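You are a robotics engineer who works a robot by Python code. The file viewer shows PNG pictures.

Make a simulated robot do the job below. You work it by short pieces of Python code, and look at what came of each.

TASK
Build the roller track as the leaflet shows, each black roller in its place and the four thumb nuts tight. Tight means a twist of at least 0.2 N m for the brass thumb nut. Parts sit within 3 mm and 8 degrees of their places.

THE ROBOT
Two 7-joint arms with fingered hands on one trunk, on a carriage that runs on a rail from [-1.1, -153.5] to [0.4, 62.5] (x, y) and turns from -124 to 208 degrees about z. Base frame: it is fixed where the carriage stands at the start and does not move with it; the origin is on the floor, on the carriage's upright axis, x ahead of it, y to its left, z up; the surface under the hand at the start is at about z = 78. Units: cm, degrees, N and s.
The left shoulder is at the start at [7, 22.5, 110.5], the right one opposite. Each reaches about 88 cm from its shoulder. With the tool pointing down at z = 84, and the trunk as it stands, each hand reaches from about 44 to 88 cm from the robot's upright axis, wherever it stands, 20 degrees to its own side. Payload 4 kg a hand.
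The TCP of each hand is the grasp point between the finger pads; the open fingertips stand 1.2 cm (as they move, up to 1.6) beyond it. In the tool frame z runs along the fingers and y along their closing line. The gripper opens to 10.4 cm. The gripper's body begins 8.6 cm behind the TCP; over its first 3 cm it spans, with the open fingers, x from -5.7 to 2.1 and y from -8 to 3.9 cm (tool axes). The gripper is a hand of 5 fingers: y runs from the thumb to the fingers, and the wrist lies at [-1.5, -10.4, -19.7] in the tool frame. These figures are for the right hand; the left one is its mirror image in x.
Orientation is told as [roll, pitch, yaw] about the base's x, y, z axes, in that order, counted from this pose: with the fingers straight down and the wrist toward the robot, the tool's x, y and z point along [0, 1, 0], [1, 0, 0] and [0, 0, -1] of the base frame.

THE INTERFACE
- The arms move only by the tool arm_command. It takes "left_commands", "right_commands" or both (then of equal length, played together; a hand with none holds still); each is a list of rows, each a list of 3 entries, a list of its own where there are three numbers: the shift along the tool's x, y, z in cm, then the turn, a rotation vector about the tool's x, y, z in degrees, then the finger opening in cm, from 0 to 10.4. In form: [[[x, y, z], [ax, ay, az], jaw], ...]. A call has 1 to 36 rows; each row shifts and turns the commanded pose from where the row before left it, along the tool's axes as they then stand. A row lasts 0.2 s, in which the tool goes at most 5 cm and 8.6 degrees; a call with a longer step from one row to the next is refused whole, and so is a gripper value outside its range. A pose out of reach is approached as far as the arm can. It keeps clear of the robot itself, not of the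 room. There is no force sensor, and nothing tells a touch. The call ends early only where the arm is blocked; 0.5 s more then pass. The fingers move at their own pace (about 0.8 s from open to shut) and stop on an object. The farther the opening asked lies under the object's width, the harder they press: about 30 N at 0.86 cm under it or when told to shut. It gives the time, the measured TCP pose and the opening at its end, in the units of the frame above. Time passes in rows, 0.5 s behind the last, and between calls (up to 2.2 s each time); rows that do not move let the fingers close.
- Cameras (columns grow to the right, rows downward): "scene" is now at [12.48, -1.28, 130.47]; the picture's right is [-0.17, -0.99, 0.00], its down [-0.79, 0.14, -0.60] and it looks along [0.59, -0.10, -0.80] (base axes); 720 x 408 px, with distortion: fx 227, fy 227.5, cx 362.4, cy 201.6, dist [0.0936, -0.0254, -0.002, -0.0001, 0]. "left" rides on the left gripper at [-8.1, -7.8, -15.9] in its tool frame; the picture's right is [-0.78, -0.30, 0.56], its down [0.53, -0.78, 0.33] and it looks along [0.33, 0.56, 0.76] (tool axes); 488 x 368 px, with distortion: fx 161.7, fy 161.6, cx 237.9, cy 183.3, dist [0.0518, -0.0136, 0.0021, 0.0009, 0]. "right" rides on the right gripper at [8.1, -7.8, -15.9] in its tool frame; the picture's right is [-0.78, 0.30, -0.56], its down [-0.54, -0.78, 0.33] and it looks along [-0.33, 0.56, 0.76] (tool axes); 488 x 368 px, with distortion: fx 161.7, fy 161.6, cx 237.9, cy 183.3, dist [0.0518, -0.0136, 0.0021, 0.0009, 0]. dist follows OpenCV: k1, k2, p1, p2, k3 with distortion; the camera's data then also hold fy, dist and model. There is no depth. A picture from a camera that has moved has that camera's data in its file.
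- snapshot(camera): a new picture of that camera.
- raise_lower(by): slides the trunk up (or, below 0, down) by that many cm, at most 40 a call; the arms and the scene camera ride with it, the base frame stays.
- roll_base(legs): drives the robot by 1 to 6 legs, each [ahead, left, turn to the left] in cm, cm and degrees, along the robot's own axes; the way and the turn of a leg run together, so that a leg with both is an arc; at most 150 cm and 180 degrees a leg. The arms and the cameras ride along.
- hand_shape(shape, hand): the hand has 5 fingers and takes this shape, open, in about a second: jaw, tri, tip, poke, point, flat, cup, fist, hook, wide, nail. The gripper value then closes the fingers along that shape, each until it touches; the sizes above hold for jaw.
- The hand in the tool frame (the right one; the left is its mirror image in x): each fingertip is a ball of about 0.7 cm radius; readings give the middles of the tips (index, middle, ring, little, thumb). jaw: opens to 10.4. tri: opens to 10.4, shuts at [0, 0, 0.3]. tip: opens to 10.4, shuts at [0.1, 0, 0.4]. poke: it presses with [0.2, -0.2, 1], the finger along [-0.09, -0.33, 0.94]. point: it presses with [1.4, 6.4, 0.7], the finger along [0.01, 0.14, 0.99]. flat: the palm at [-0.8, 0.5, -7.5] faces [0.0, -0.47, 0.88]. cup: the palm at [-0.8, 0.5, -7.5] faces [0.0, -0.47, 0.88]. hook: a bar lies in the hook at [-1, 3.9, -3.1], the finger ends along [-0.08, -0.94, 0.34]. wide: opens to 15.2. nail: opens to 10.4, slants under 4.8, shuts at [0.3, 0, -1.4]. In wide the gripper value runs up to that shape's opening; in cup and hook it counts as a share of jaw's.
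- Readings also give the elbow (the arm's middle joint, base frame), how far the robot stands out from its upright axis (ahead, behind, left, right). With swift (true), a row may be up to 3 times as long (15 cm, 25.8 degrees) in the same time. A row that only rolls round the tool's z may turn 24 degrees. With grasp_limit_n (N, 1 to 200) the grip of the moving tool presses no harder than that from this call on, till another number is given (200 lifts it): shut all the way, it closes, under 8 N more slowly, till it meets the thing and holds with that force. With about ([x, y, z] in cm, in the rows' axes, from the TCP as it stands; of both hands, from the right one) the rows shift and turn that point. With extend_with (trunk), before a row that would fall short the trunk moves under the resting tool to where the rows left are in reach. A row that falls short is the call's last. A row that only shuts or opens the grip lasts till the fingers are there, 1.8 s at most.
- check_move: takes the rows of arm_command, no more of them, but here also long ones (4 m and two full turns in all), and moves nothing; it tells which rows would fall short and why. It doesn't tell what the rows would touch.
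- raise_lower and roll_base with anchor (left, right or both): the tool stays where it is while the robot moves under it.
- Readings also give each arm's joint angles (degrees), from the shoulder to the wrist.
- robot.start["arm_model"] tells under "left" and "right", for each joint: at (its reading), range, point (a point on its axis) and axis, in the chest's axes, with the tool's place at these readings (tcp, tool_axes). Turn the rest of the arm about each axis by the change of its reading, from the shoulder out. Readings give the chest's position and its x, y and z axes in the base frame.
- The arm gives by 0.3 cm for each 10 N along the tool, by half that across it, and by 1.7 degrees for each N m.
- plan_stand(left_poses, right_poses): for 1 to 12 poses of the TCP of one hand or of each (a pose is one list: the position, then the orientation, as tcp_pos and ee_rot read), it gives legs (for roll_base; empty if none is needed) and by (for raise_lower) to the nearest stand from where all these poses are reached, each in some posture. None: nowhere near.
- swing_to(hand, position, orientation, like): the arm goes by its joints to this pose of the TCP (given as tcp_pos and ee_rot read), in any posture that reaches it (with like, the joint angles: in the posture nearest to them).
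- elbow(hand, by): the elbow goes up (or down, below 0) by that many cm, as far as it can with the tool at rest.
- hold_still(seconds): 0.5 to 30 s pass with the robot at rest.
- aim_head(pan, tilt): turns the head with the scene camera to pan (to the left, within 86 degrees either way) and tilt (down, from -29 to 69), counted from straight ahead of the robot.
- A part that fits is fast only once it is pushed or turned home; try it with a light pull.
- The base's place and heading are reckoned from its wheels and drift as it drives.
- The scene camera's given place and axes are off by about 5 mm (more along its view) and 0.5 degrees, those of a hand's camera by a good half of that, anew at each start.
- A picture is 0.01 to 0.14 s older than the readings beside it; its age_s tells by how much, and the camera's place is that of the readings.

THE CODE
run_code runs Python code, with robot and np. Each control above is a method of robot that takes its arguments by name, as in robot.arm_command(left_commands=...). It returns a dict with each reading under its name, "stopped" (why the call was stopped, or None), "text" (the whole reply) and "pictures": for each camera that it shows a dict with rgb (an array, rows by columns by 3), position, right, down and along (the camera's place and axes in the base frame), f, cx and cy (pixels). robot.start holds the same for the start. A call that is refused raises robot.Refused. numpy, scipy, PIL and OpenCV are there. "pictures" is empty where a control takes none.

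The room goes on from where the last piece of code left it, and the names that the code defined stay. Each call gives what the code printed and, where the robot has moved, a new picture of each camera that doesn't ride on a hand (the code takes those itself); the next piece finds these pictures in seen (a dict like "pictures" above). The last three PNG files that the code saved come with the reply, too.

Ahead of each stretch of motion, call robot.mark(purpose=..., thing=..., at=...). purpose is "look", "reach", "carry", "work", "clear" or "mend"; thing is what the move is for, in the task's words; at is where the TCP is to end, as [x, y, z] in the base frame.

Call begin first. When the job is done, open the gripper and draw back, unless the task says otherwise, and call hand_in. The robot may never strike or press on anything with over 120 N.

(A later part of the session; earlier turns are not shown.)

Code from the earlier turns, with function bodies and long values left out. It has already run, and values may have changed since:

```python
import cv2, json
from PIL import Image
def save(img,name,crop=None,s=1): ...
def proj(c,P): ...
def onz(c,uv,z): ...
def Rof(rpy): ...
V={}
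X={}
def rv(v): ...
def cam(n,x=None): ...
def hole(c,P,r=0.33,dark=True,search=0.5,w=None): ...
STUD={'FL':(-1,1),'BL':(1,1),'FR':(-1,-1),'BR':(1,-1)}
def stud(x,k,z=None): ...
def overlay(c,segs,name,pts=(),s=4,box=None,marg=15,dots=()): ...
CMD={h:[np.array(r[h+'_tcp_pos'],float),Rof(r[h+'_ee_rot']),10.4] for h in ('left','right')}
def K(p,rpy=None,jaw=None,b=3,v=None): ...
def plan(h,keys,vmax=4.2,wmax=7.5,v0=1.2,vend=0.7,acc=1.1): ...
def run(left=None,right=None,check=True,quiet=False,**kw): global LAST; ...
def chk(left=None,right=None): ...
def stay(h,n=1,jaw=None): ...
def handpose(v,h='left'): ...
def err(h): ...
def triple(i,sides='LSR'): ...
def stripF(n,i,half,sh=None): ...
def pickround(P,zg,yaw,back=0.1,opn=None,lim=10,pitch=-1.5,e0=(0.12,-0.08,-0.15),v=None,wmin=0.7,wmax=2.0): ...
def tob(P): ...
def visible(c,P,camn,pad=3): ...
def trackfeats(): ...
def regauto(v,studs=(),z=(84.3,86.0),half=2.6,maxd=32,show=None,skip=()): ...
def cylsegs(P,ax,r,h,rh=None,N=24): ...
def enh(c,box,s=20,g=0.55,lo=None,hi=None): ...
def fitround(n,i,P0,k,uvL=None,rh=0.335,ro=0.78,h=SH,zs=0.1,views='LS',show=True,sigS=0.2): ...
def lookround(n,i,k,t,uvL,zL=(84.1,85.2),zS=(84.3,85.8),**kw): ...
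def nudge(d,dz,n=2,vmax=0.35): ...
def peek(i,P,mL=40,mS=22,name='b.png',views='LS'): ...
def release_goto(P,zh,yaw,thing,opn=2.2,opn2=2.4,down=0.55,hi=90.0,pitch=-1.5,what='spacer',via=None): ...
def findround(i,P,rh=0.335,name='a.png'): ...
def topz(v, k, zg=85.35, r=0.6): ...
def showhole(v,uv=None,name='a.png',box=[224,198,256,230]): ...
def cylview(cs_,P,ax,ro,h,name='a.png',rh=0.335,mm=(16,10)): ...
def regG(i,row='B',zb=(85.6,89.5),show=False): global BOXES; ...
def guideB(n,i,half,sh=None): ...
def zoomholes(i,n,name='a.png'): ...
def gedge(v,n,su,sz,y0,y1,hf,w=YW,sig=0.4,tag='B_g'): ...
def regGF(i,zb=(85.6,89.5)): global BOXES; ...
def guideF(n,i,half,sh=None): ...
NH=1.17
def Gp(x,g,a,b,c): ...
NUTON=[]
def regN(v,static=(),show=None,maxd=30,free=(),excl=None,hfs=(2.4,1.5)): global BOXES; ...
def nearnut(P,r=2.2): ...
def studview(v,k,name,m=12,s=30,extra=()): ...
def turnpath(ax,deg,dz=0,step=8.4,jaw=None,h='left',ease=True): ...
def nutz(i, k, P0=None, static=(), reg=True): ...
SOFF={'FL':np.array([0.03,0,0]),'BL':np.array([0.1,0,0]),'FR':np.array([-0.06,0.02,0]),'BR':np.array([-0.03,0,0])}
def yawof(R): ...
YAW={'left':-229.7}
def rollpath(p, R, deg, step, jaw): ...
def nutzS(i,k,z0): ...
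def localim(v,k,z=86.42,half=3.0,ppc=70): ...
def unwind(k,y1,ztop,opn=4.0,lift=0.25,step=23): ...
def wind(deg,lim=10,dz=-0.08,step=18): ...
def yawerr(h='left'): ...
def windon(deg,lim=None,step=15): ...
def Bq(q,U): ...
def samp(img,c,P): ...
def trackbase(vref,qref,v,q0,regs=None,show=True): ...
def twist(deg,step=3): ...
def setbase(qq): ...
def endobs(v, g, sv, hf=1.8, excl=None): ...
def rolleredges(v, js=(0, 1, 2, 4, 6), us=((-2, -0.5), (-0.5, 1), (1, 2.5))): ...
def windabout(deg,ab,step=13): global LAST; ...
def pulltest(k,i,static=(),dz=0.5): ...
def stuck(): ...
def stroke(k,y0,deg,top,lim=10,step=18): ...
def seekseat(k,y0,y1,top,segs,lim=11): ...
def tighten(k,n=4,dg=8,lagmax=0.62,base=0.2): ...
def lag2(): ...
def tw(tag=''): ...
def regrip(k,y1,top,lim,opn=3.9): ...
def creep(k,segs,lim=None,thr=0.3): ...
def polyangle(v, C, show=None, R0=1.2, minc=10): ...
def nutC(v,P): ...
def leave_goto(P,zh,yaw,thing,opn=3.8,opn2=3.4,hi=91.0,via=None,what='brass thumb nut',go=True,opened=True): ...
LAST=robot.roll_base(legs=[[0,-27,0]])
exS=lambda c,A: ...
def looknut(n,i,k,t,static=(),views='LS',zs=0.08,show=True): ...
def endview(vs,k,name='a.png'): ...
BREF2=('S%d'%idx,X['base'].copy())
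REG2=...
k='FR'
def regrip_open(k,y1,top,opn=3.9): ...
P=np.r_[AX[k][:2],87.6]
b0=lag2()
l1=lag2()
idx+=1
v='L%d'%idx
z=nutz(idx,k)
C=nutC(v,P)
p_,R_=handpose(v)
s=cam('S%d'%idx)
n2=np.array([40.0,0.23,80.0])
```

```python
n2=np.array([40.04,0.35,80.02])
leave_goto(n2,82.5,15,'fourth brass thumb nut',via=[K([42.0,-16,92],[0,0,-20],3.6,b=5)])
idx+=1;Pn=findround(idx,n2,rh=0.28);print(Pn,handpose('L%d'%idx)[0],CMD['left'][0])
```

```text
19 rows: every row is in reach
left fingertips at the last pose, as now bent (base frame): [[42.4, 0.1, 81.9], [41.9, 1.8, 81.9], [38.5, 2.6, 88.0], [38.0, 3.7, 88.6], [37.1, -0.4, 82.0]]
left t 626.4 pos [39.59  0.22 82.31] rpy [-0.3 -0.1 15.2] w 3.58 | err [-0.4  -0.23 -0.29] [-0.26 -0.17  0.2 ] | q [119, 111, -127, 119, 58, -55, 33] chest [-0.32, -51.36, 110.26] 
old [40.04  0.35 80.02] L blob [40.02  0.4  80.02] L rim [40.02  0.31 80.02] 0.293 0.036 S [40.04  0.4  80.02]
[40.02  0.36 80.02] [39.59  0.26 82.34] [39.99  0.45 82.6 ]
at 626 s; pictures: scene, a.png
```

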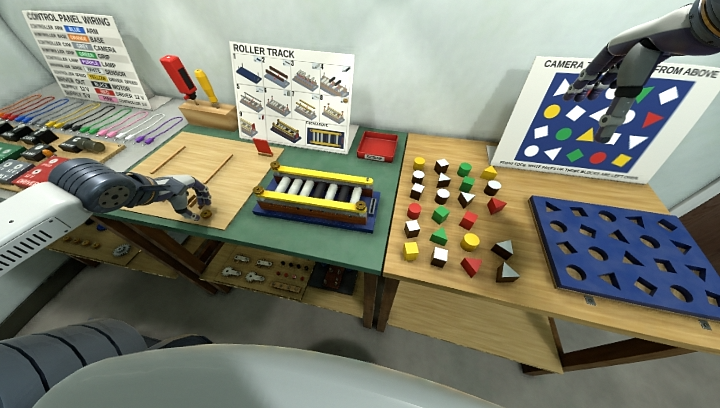

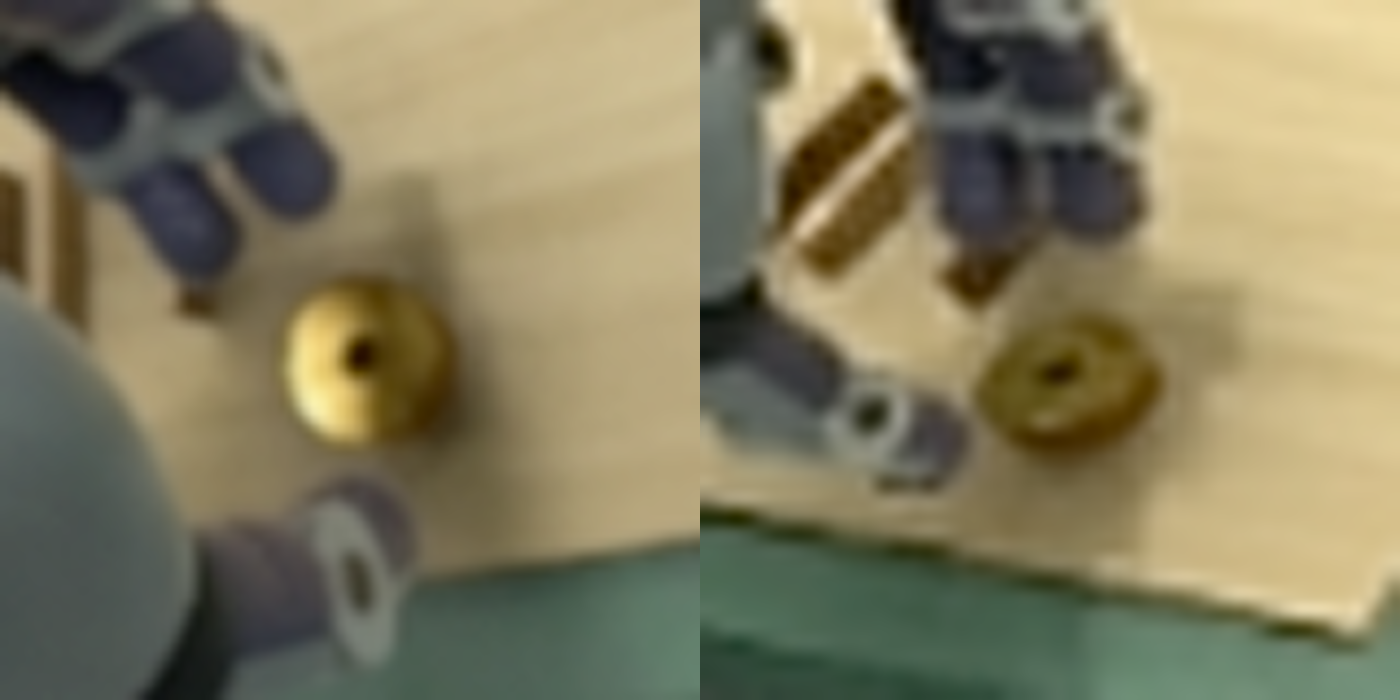

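```python
pickround(Pn,80.07,15,back=0.1,opn=3.4,lim=8,pitch=0,e0=(-0.28,-0.15,-0.2),v='L%d'%idx,wmin=1.4,wmax=2.7)
idx+=1;triple(idx,'LS');v='L%d'%idx;c=cam(v);p_,R_=handpose(v);uv=hole(c,Pn,r=0.28,search=0.5);C=onz(c,uv,80.02);tN=R_.T@(C-p_);print(uv,C,p_,tN);peek(idx,Pn)
```

```text
e [-0.4  -0.19 -0.26]
left t 627.4 pos [39.99  0.44 79.99] rpy [ 0.3  0.  15.5] w 3.58 | err [-0.27 -0.06 -0.31] [ 0.04 -0.02  0.35] | q [112, 107, -127, 117, 54, -48, 39] chest [-0.45, -51.25, 110.43] 
left t 628.8 pos [39.97  0.43 80.03] rpy [ 0.3  0.  15.6] w 1.81 | err [-0.29 -0.07 -0.27] [ 0.04 -0.02  0.45] | q [112, 107, -127, 117, 54, -48, 39] chest [-0.45, -51.25, 110.43] 
  tips [[-0.81, 1.43, 0.38], [0.77, 1.6, 0.42], [2.5, -0.71, -5.59], [3.56, -0.79, -6.14], [-0.08, -1.86, 0.3]]
[238.25 215.98] [39.89  0.51 80.02] [40.    0.44 79.99] [ 0.09 -0.08 -0.03]
at 629 s; pictures: scene, b.png
```

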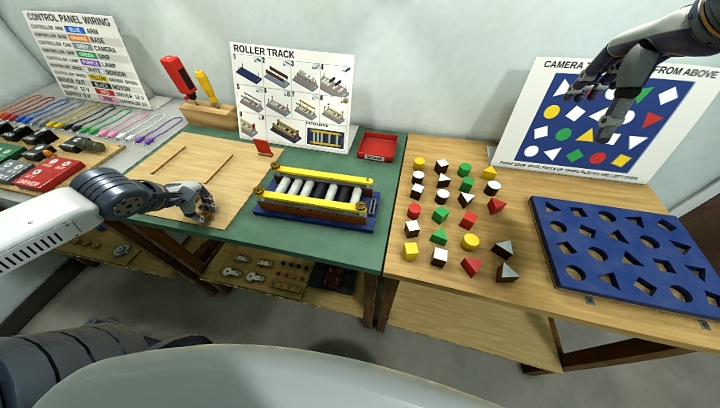

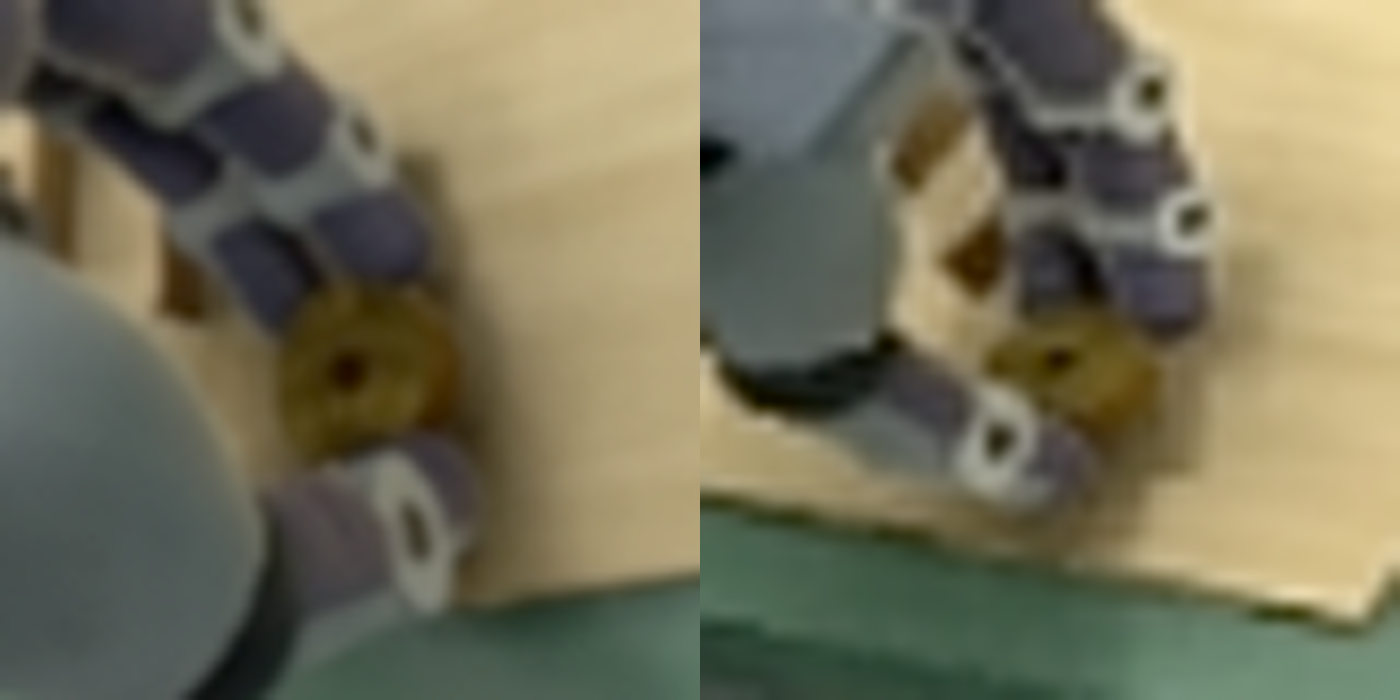

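```python
k='BR';A=stud(X,k,0)+SOFF[k];print(A)
p0,R0=CMD['left'][0].copy(),CMD['left'][1]
Rg=rv([0.25,0.1,0.15])@Rof([0,0,105]);T=np.r_[A[:2],88.0+NH]-Rg@tN-np.array([-0.05,-0.08,-0.15])
ks=[K(p0+[0,0,3.0],b=1.0,v=1.5),K([41.0,-3,92.0],[0,0,30],b=5),K(T+[-0.5,1.2,3.0],Rg,b=2.5),K(T)]
ps=plan('left',ks,v0=0.6,vend=0.45);t=chk(ps)
t2=chk(ps[::2]+[(T-[0,0,1.2],Rg,0)]+rollpath(T-[0,0,1.2],Rg,-300,24,0))
print(np.round([x[0] for x in ps],1))
if 'every row is in reach' in t and 'every row is in reach' in t2:
    robot.mark(purpose='carry',thing='fourth brass thumb nut',at=[round(float(A[0]),1),round(float(A[1]),1),88.0])
    run(ps);YAW['left']=105
    idx+=1;d=looknut('n2',idx,k,tN)
```

```text
[ 56.25 -41.29   0.  ]
18 rows: every row is in reach
left fingertips at the last pose, as now bent (base frame): [[56.7, -39.6, 88.8], [55.1, -39.8, 88.8], [54.1, -42.5, 94.8], [53.1, -42.9, 95.4], [56.8, -43.0, 88.9]]
24 rows: every row is in reach
left fingertips at the last pose, as now bent (base frame): [[55.2, -40.0, 87.6], [54.6, -41.5, 87.6], [56.4, -43.7, 93.6], [56.2, -44.8, 94.2], [58.2, -41.6, 87.7]]
[[ 40.3   0.5  81.4]
 [ 40.3   0.5  82.8]
 [ 40.4   0.   84.5]
 [ 40.6  -1.   87. ]
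 [ 41.1  -2.8  90.1]
 [ 42.1  -5.6  91.8]
 [ 43.4  -9.   92. ]
 [ 44.9 -12.6  92.1]
 [ 46.3 -16.2  92.1]
 [ 47.8 -19.8  92.1]
 [ 49.2 -23.3  92.2]
 [ 50.6 -26.9  92.2]
 [ 52.1 -30.5  92.2]
 [ 53.5 -34.1  92.2]
 [ 54.9 -37.5  92.3]
 [ 55.8 -39.8  91.7]
 [ 56.2 -40.8  90.2]
 [ 56.4 -41.1  89.3]]
left t 632.9 pos [ 56.2  -41.02  89.01] rpy [  0.2   0.2 105.1] w 1.67 | err [-0.17  0.08 -0.28] [-0.5   0.04 -0.05] | q [107, 4, -122, 71, 106, -104, 162] chest [-0.28, -51.35, 110.24] 
L186 reg n 31 med 0.83 [ 0.02  0.04 -0.11 -0.05 -0.01 -0.14] [0.05 0.05 0.07] []
[ 0.02  0.   -0.13 -0.05 -0.01 -0.12] [0.7]
BR mouth - stud [-0.14  0.3   0.88] sd [0.05 0.05 0.07] [array([-0.02, -0.06]), array([0.33, 0.07])] in hand [ 0.1   0.04 -0.  ] exec err [-0.12  0.1  -0.25]
off the stud [-0.11  0.3   0.88]
at 633 s; pictures: scene, b.png
```

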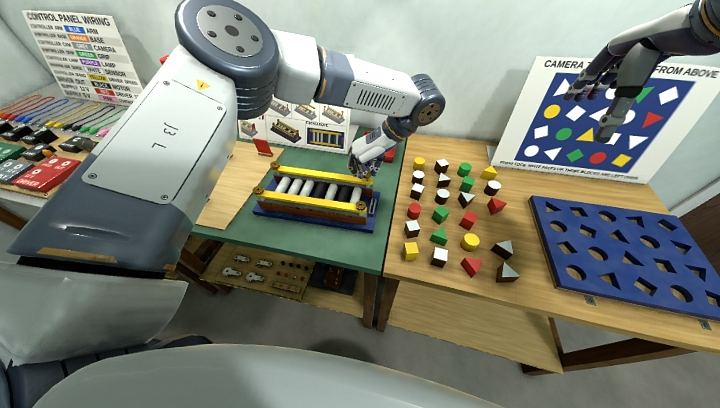

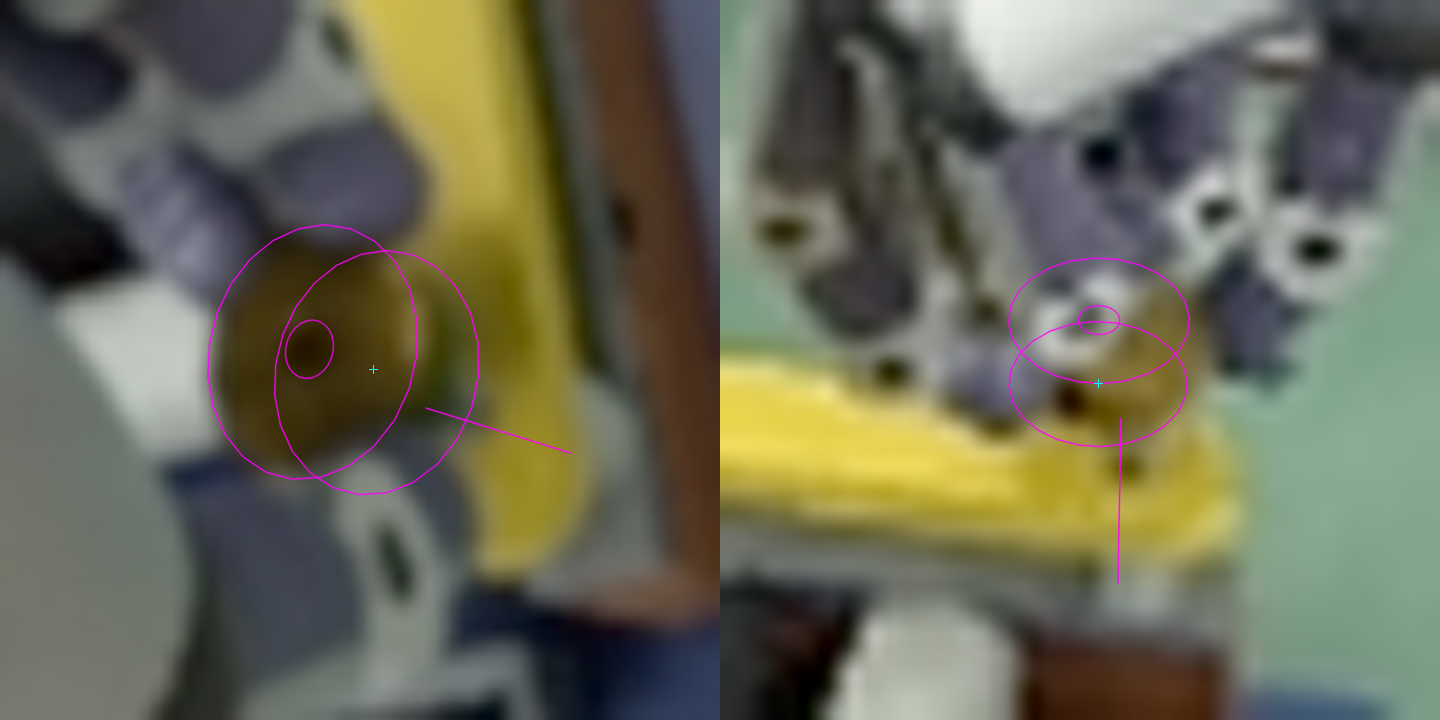

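```python
for vv in ('S184','S185'): print(trackbase(*BREF2,vv,X['base'],regs=REG2))
s=cam('S185')
for kk in STUD:
    Pk=stud(X,kk,0)+SOFF[kk]
    if kk in NUTON:
        Pk[2]=87.6;uv=hole(s,Pk,r=0.28,search=0.4);print(kk,onz(s,uv,87.6)-Pk)
Pk=stud(X,'BR',87.15)+SOFF['BR']
overlay(s,[(stud(X,'BR',86.35)+SOFF['BR'],Pk)],'a.png',[Pk],s=24,box=[int(proj(s,Pk)[0])-15,int(proj(s,Pk)[1])-12,int(proj(s,Pk)[0])+15,int(proj(s,Pk)[1])+15])
l='L%d'%idx;p_,R_=handpose(l);regN(l,(),show='c.png',excl=nearnut(p_+R_@tN+[0,0,-0.4],1.5))
d=looknut('n2',idx,k,tN,views='L')
```

```text
S184 base [ 50.85 -27.99   1.93] shift [0.08 0.03 0.18] rms [0.14 0.08 0.1  0.15 0.15 0.07 0.06 0.17 0.3 ]
[ 50.85 -27.99   1.93]
S185 base [ 50.85 -27.98   1.94] shift [0.08 0.04 0.19] rms [0.11 0.06 0.08 0.11 0.15 0.1  0.05 0.17 0.29]
[ 50.85 -27.98   1.94]
FL [-0.03  0.03  0.  ]
BL [-0.08  0.    0.  ]
FR [0.1  0.05 0.  ]
L186 reg n 31 med 0.84 [ 0.02  0.04 -0.11 -0.05 -0.01 -0.14] [0.05 0.05 0.07] []
L186 reg n 31 med 0.83 [ 0.02  0.04 -0.11 -0.04 -0.01 -0.14] [0.05 0.05 0.07] []
[ 0.02  0.   -0.13 -0.05 -0.01 -0.12] [0.7]
BR mouth - stud [-0.13  0.25  0.89] sd [0.06 0.05 0.08] [array([0., 0.])] in hand [ 0.09  0.02 -0.03] exec err [-0.13  0.07 -0.27]
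off the stud [-0.1   0.25  0.89]
at 633 s; pictures: a.png, c.png, b.png
```

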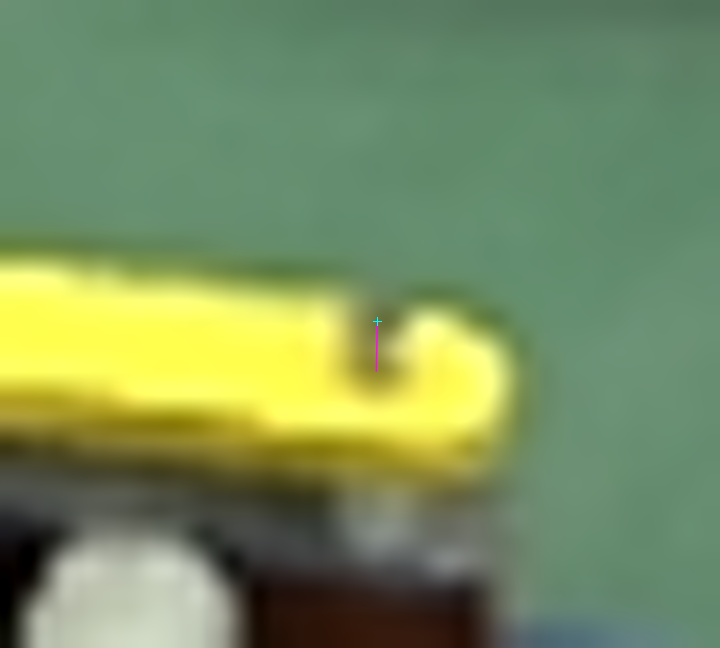

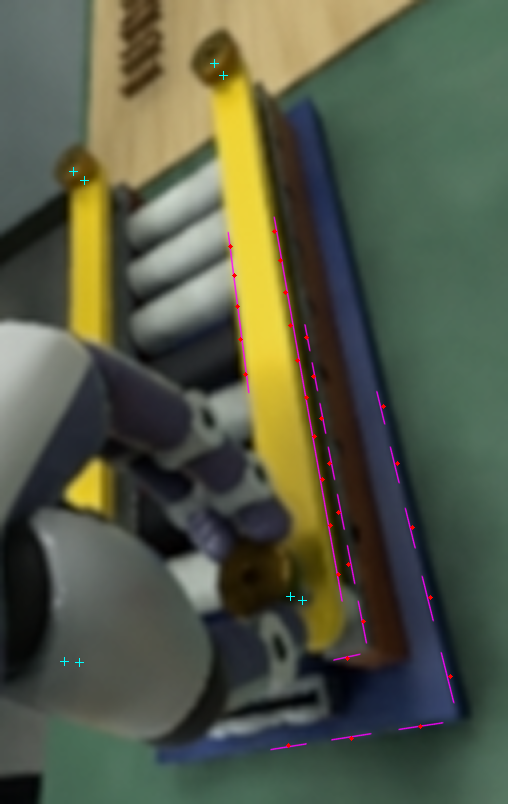

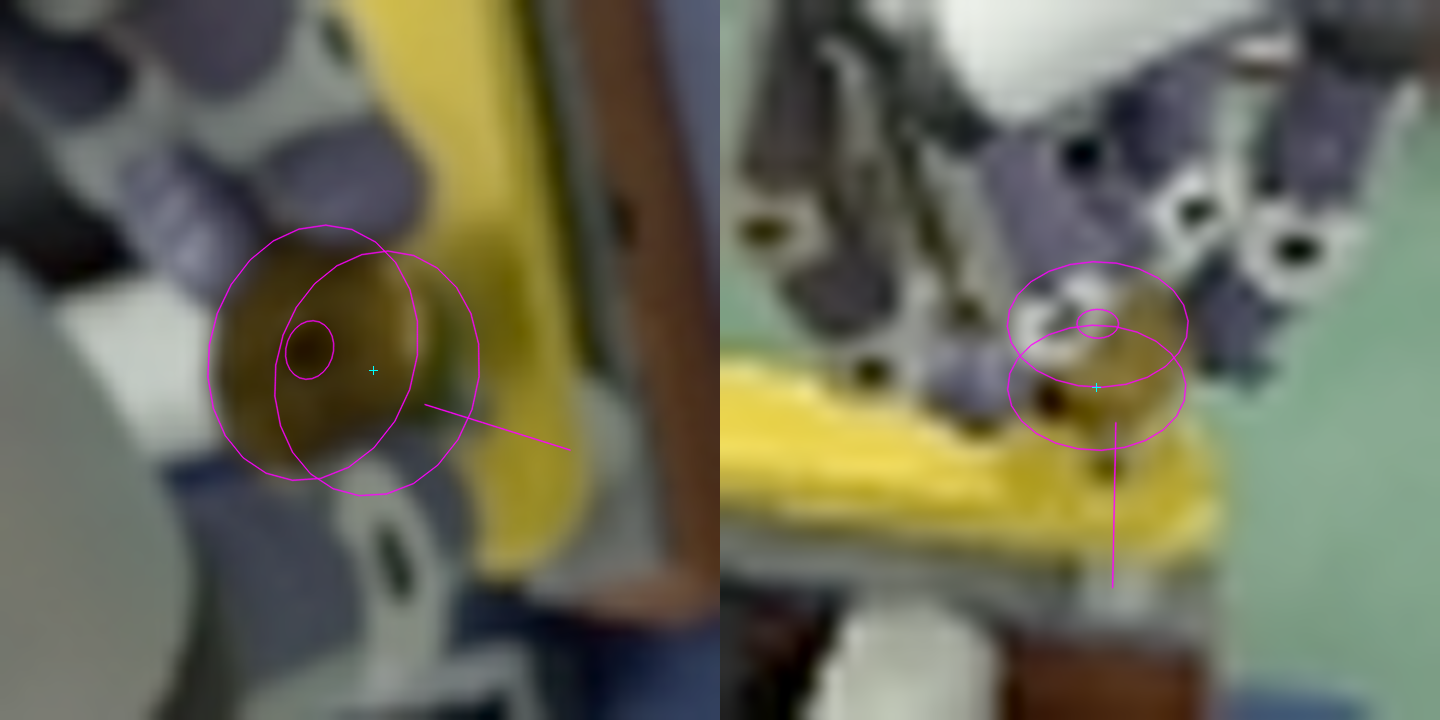

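```python
setbase([50.85,-27.98,1.92])
nudge([0.11,-0.25],-0.55)
idx+=1;d=looknut('n2',idx,k,tN,views='L')
```

```text
left t 633.8 pos [ 56.52 -41.33  88.75] rpy [  0.2   0.2 105.1] w 1.67 | err [0.04 0.02 0.01] [-0.5   0.04 -0.05] | q [107, 4, -122, 70, 106, -104, 161] chest [-0.28, -51.36, 110.24] 
L187 reg n 28 med 0.59 [ 0.01  0.03 -0.05 -0.02  0.02 -0.08] [0.05 0.05 0.07] []
[ 0.01  0.03 -0.05 -0.02  0.02 -0.08] []
BR mouth - stud [ 0.14 -0.04  0.61] sd [0.06 0.06 0.08] [array([0., 0.])] in hand [ 0.07 -0.01 -0.03] exec err [0.01 0.06 0.01]
off the stud [ 0.17 -0.04  0.61]
at 634 s; pictures: scene, b.png
```

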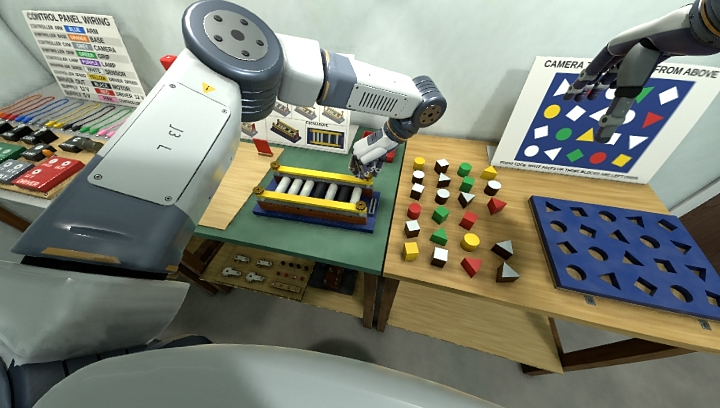

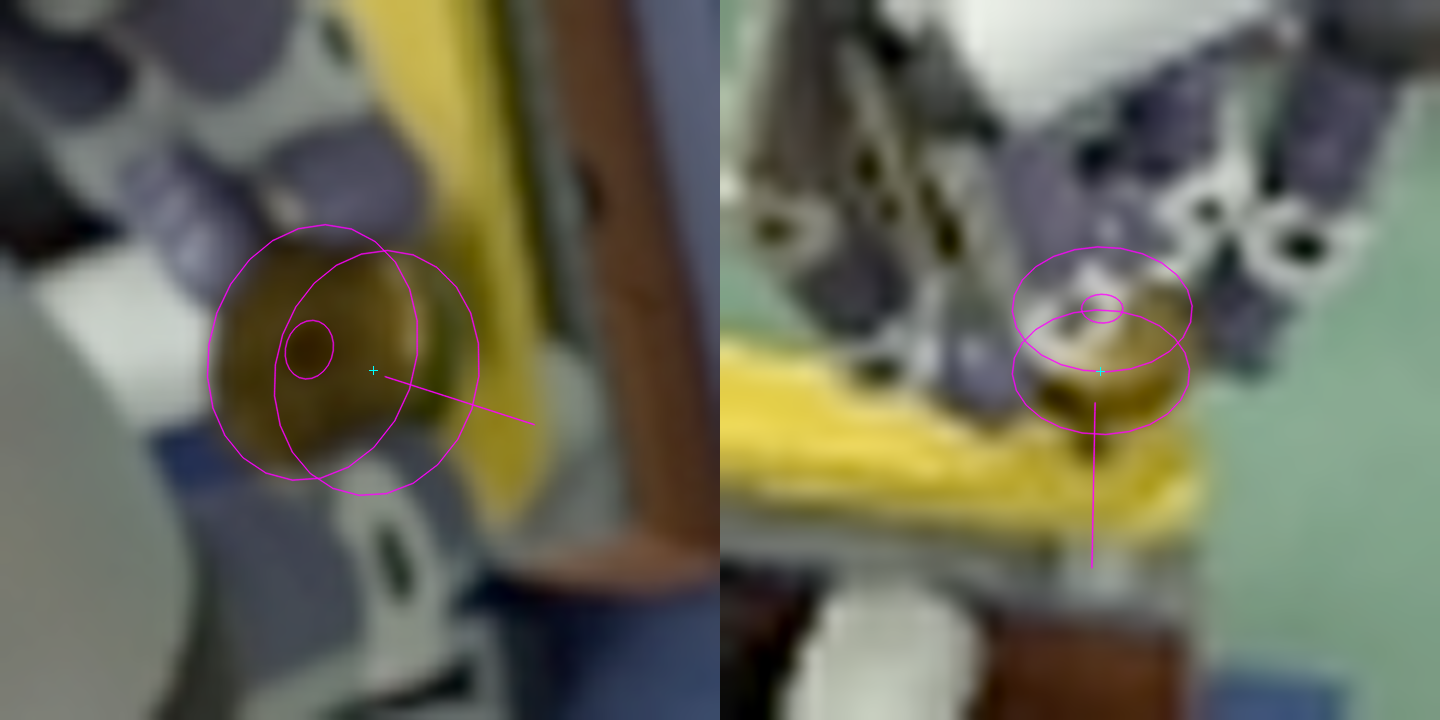

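```python
nudge([-0.13,0.02],-0.25)
idx+=1;d=looknut('n2',idx,k,tN,views='L');print(X['n2'],X['n2'][2]-NH)
```

```text
left t 634.6 pos [ 56.29 -41.28  88.47] rpy [  0.1   0.2 105.1] w 1.59 | err [-0.06  0.05 -0.02] [-0.47 -0.06 -0.05] | q [106, 4, -122, 70, 106, -104, 162] chest [-0.29, -51.37, 110.24] 
L188 reg n 29 med 0.67 [ 0.09  0.14  0.   -0.02 -0.05 -0.12] [0.05 0.05 0.07] []
[ 0.09  0.14  0.   -0.02 -0.05 -0.12] []
BR mouth - stud [ 0.15 -0.53  0.19] sd [0.06 0.06 0.08] [array([-0.01, -0.01])] in hand [ 0.09 -0.52 -0.01] exec err [ 0.04  0.04 -0.15]
off the stud [ 0.18 -0.53  0.19]
[ 56.44 -41.82  88.36] 87.18904754754693
at 635 s; pictures: scene, b.png
```

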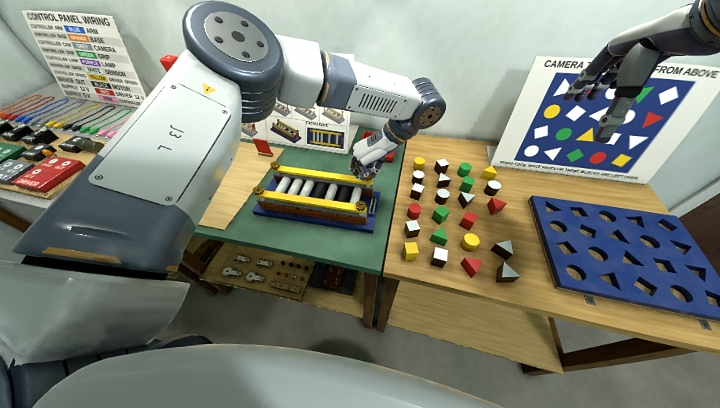

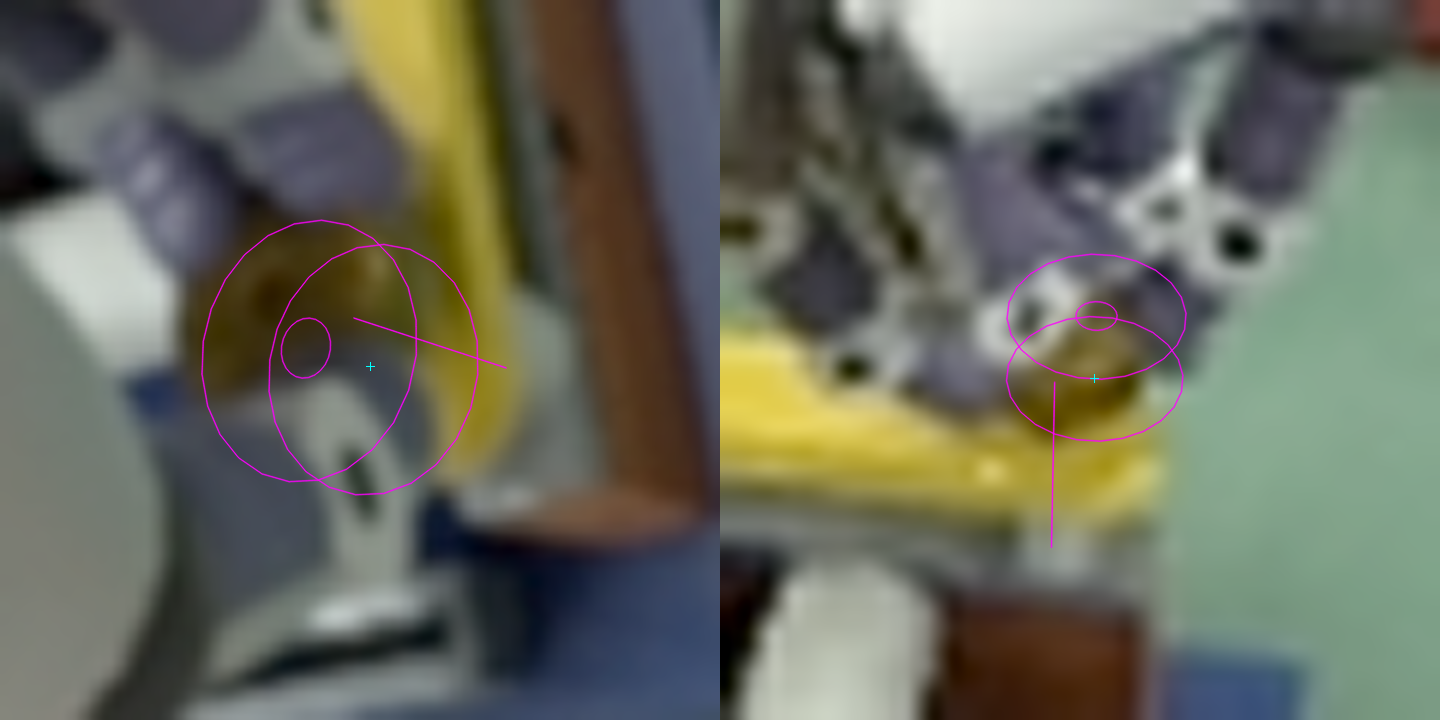

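```python
def crop(v,uv,m=26,g=0.6,sz=700):
    a=V[v]['rgb'] if 'rgb' in V[v] else cam(v)['rgb']
    a=(255*(a/255.)**g).astype(np.uint8);x0,y0=int(uv[0])-m,int(uv[1])-m
    return cv2.resize(a[y0:y0+2*m,x0:x0+2*m],(sz,sz),interpolation=cv2.INTER_CUBIC)
triple(189,'LS')
Image.fromarray(np.hstack([crop(v,(240,216)) for v in ('L187','L188','L189')])).save('a.png')
uvs=proj(cam('S188'),stud(X,k,87.8))
Image.fromarray(np.hstack([crop(v,uvs,14,0.8) for v in ('S187','S188','S189')])).save('b.png')
print(LAST['left_fingertips'],LAST['left_grip_width'])
```

```text
[[-0.73, 1.0, 0.26], [0.91, 1.29, 0.38], [2.47, -0.39, -6.59], [3.6, -0.6, -6.99], [-0.02, -1.4, 0.23]] 1.59
at 635 s; pictures: none, as the robot has not moved
```

```python
import os
print(os.getcwd(),[(f,os.path.getsize(f)) for f in ('a.png','b.png')])
Image.fromarray(np.hstack([crop(v,(240,216),sz=600) for v in ('L187','L188')])).save('c1.png')
Image.fromarray(np.hstack([crop(v,uvs,14,0.8,sz=600) for v in ('S187','S188')])).save('c2.png')
```

```text
/workdir/runs/start0 [('a.png', 759055), ('b.png', 787502)]
at 635 s; pictures: c1.png, c2.png
```

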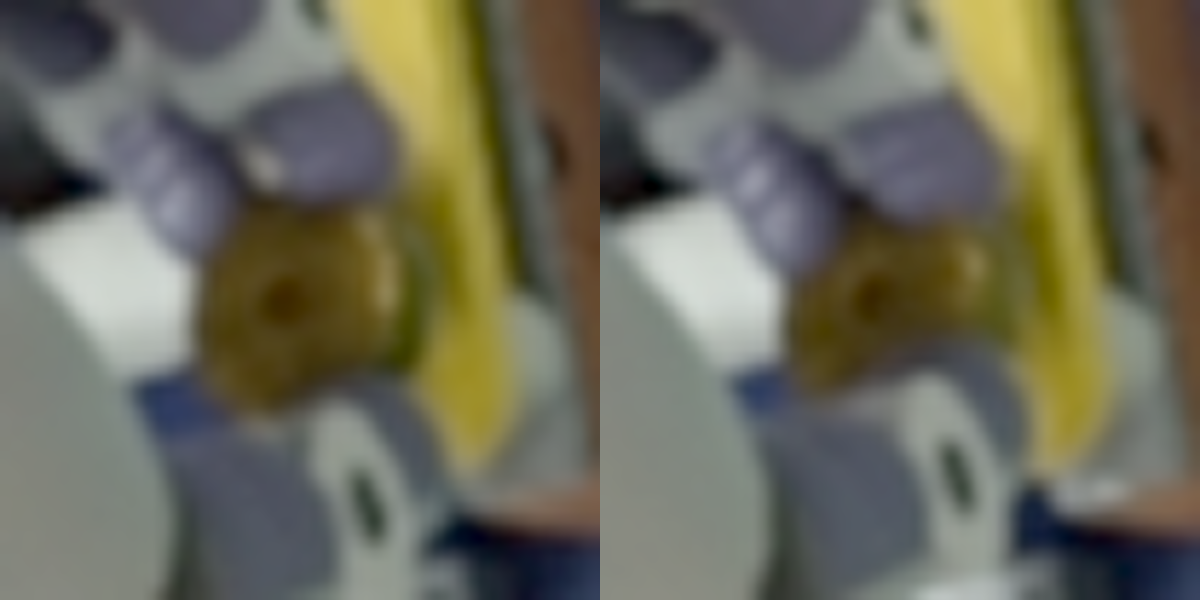

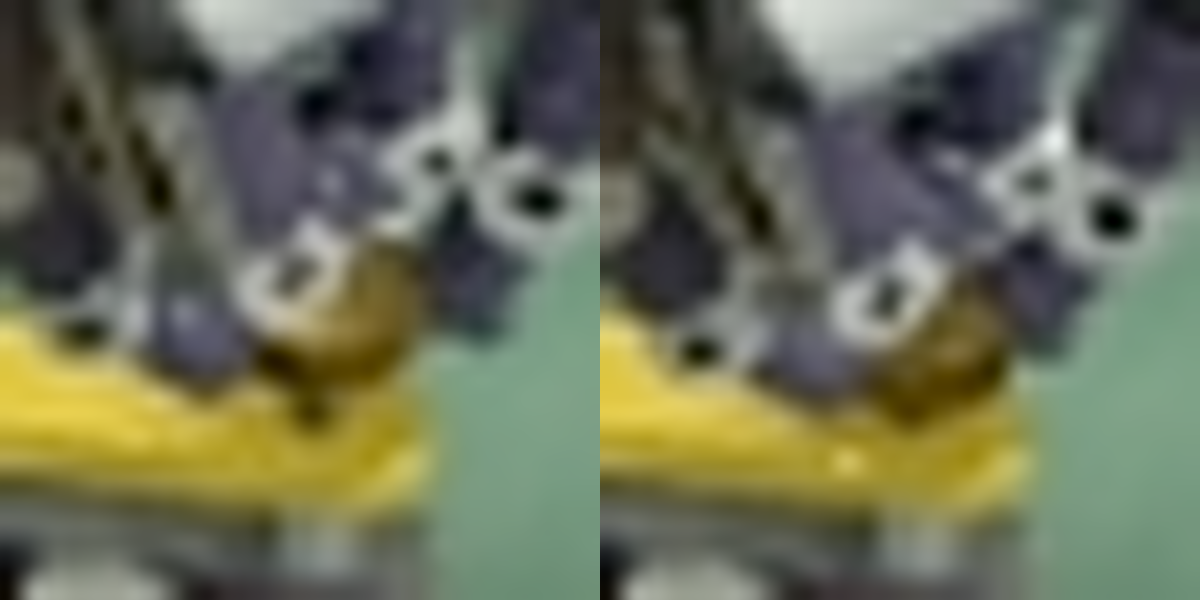

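```python
r=robot.snapshot(camera='left');print(r['text'][:1500])
triple(190,'LSR')
Image.fromarray(np.hstack([crop(v,(240,216),sz=600) for v in ('L189','L190')])).save('c1.png')
rr=cam('R190');uvr=proj(rr,stud(X,k,87.8));print(uvr,rr['position'])
save(rr['rgb'],'c2.png',None,2)
```

```text
taken
[ -0.21 119.45] [ 44.63 -67.88 127.32]
at 635 s; pictures: c1.png, c2.png
```

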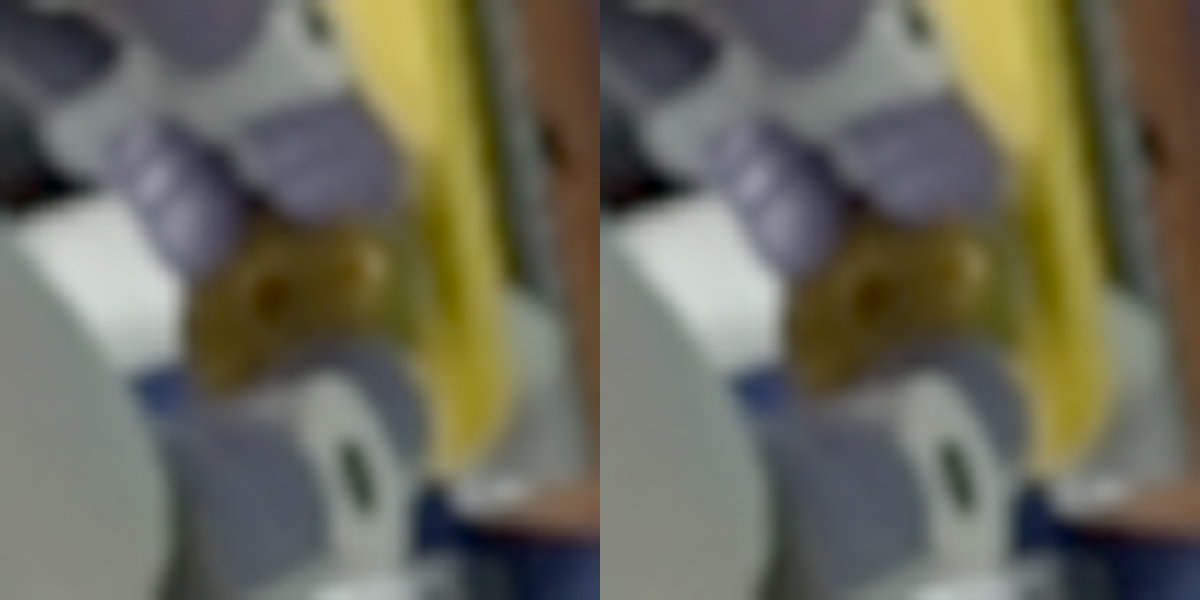

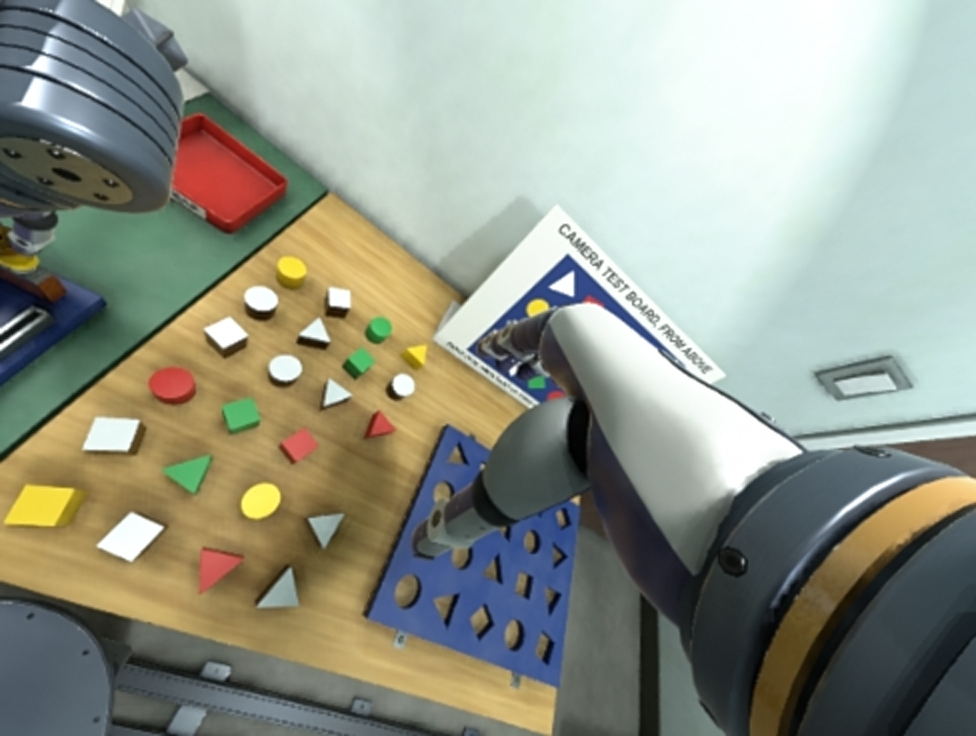

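```python
l='L188';c=cam(l);uv=hole(c,onz(c,np.array([237.0,215.15]),88.3),r=0.22,search=0.12);print(uv)
A=stud(X,k,0)+SOFF[k];p_,R_=handpose(l);print(A,p_)
for z in (87.8,88.0,88.2,88.4,88.6): C=onz(c,uv,z);print(z,C-A,R_.T@(C-p_))
T=np.array(LAST['left_fingertips']);print([np.round(p_+R_@T[j]-A,2) for j in (0,1,4)])
ims=[]
for z in (88.0,88.4):
    C=onz(c,uv,z);row=[]
    for s_ in 'LS':
        cc=dict(cam(s_+'188'));u_=proj(cc,stud(X,k,87.8));m=24 if s_=='L' else 12;cc['rgb']=(255*(cc['rgb']/255.)**0.7).astype(np.uint8)
        row.append(cv2.resize(overlay(cc,cylsegs(C,np.array([0,0,1.]),1.22,0.8,0.28),None,[p_+R_@T[j] for j in (0,1,4)],s=12 if s_=='L' else 24,box=[int(u_[0])-m,int(u_[1])-m,int(u_[0])+m,int(u_[1])+m]),(560,560)))
    ims.append(np.hstack(row))
Image.fromarray(np.vstack(ims)).save('c1.png')
```

```text
[237.19 215.31]
[ 56.25 -41.28   0.  ] [ 56.39 -41.29  88.34]
87.8 [-0.51  0.21 87.8 ] [0.56 0.38 0.54]
88.0 [-0.38  0.14 88.  ] [0.45 0.28 0.34]
88.2 [-0.25  0.08 88.2 ] [0.35 0.19 0.14]
88.4 [-0.12  0.01 88.4 ] [ 0.24  0.09 -0.06]
88.6 [ 0.01 -0.05 88.6 ] [ 0.13 -0.01 -0.26]
[array([ 0.58,  1.14, 88.08]), array([-1.08,  1.  , 87.96]), array([ 0.52, -1.36, 88.12])]
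at 635 s; pictures: c1.png
```

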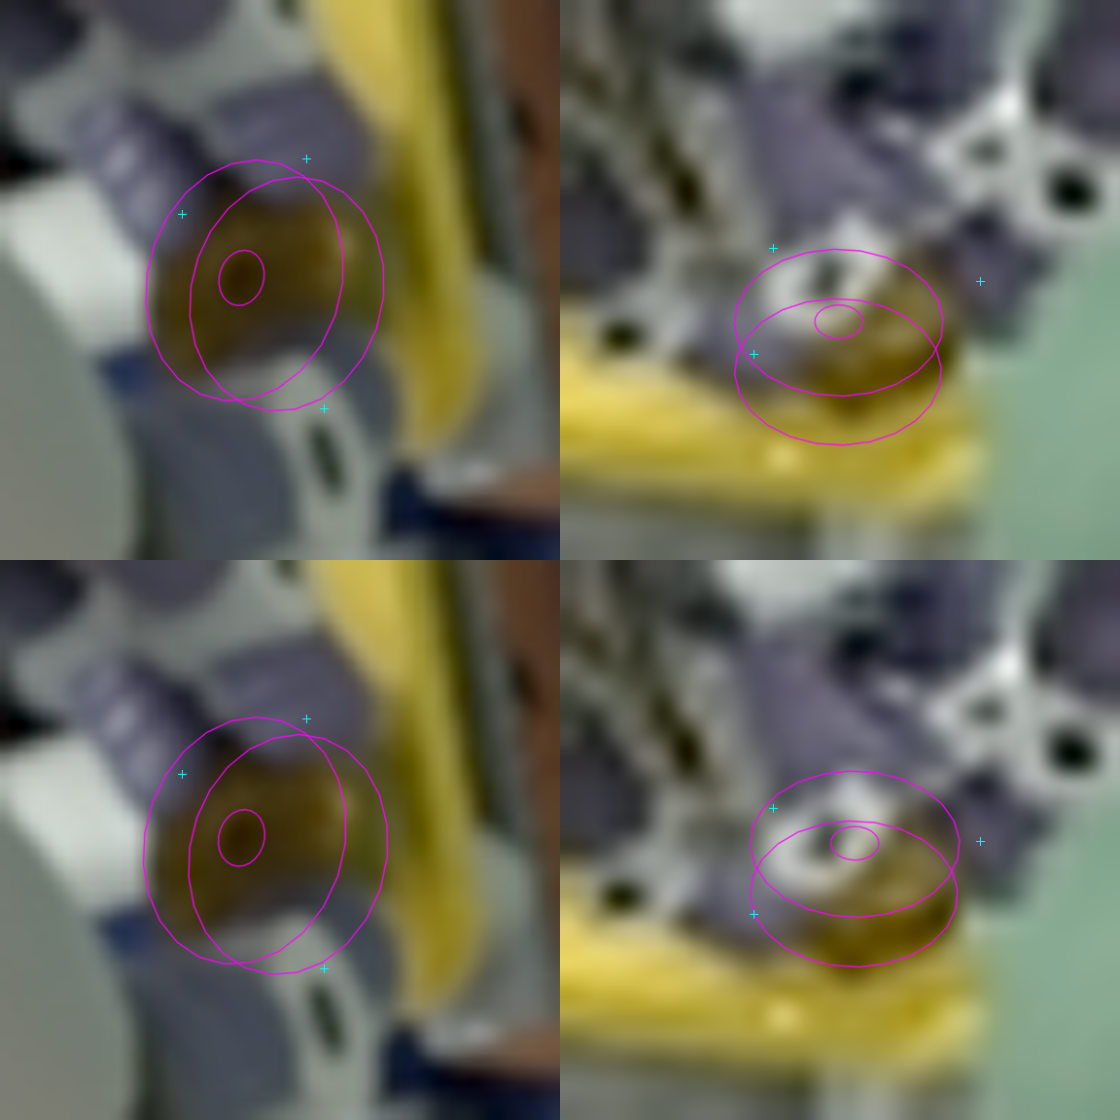

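```python
vs=[v for v in ('L168','L169','L170','L171','L172','L173','L174','L175') if v in V];print(vs)
ims=[crop(v,(240,216),sz=350) for v in vs]
while len(ims)<8: ims.append(ims[0]*0)
Image.fromarray(np.vstack([np.hstack(ims[:4]),np.hstack(ims[4:8])])).save('c1.png')
print(LAST['text'])
```

```text
['L168', 'L169', 'L170', 'L171', 'L172', 'L173', 'L174', 'L175']
clock: 634.6
left_tcp_pos: [56.29, -41.28, 88.47]
left_ee_rot: [0.1, 0.2, 105.1]
left_grip_width: 1.59
left_shape: tri
left_fingertips: [[-0.73, 1.0, 0.26], [0.91, 1.29, 0.38], [2.47, -0.39, -6.59], [3.6, -0.6, -6.99], [-0.02, -1.4, 0.23]]
left_joint angles: [106.5, 3.9, -121.7, 70.5, 106.0, -103.8, 161.7]
left_elbow: [39.58, -27.94, 118.79]
right_tcp_pos: [52.38, -75.66, 111.34]
right_ee_rot: [0.0, 0.0, 0.7]
right_grip_width: 10.37
right_shape: jaw
right_fingertips: [[0.58, 5.9, 0.24], [-1.1, 5.9, 0.31], [-2.83, 5.89, 0.05], [-4.32, 5.65, -1.89], [-0.07, -5.89, 0.18]]
right_joint angles: [87.0, 50.3, -46.1, 110.4, -109.9, 107.8, -132.7]
right_elbow: [30.02, -98.92, 110.55]
left joints allow a turn about the tool's z of: [140.0, -30.0]
trunk travel left (down, up): [-59.8, 34.2]
robot x, y, heading: [-0.42, -50.87, 0.7]
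stands out: [63.6, 22.8, 136.1, 124.4]
chest position: [-0.29, -51.37, 110.24]
chest axes: [[0.9999, 0.0114, 0.0], [-0.0114, 0.9999, 0.0], [0.0, 0.0, 1.0]]
head pan, tilt: [11.9, 50.1]
at 635 s; pictures: c1.png
```

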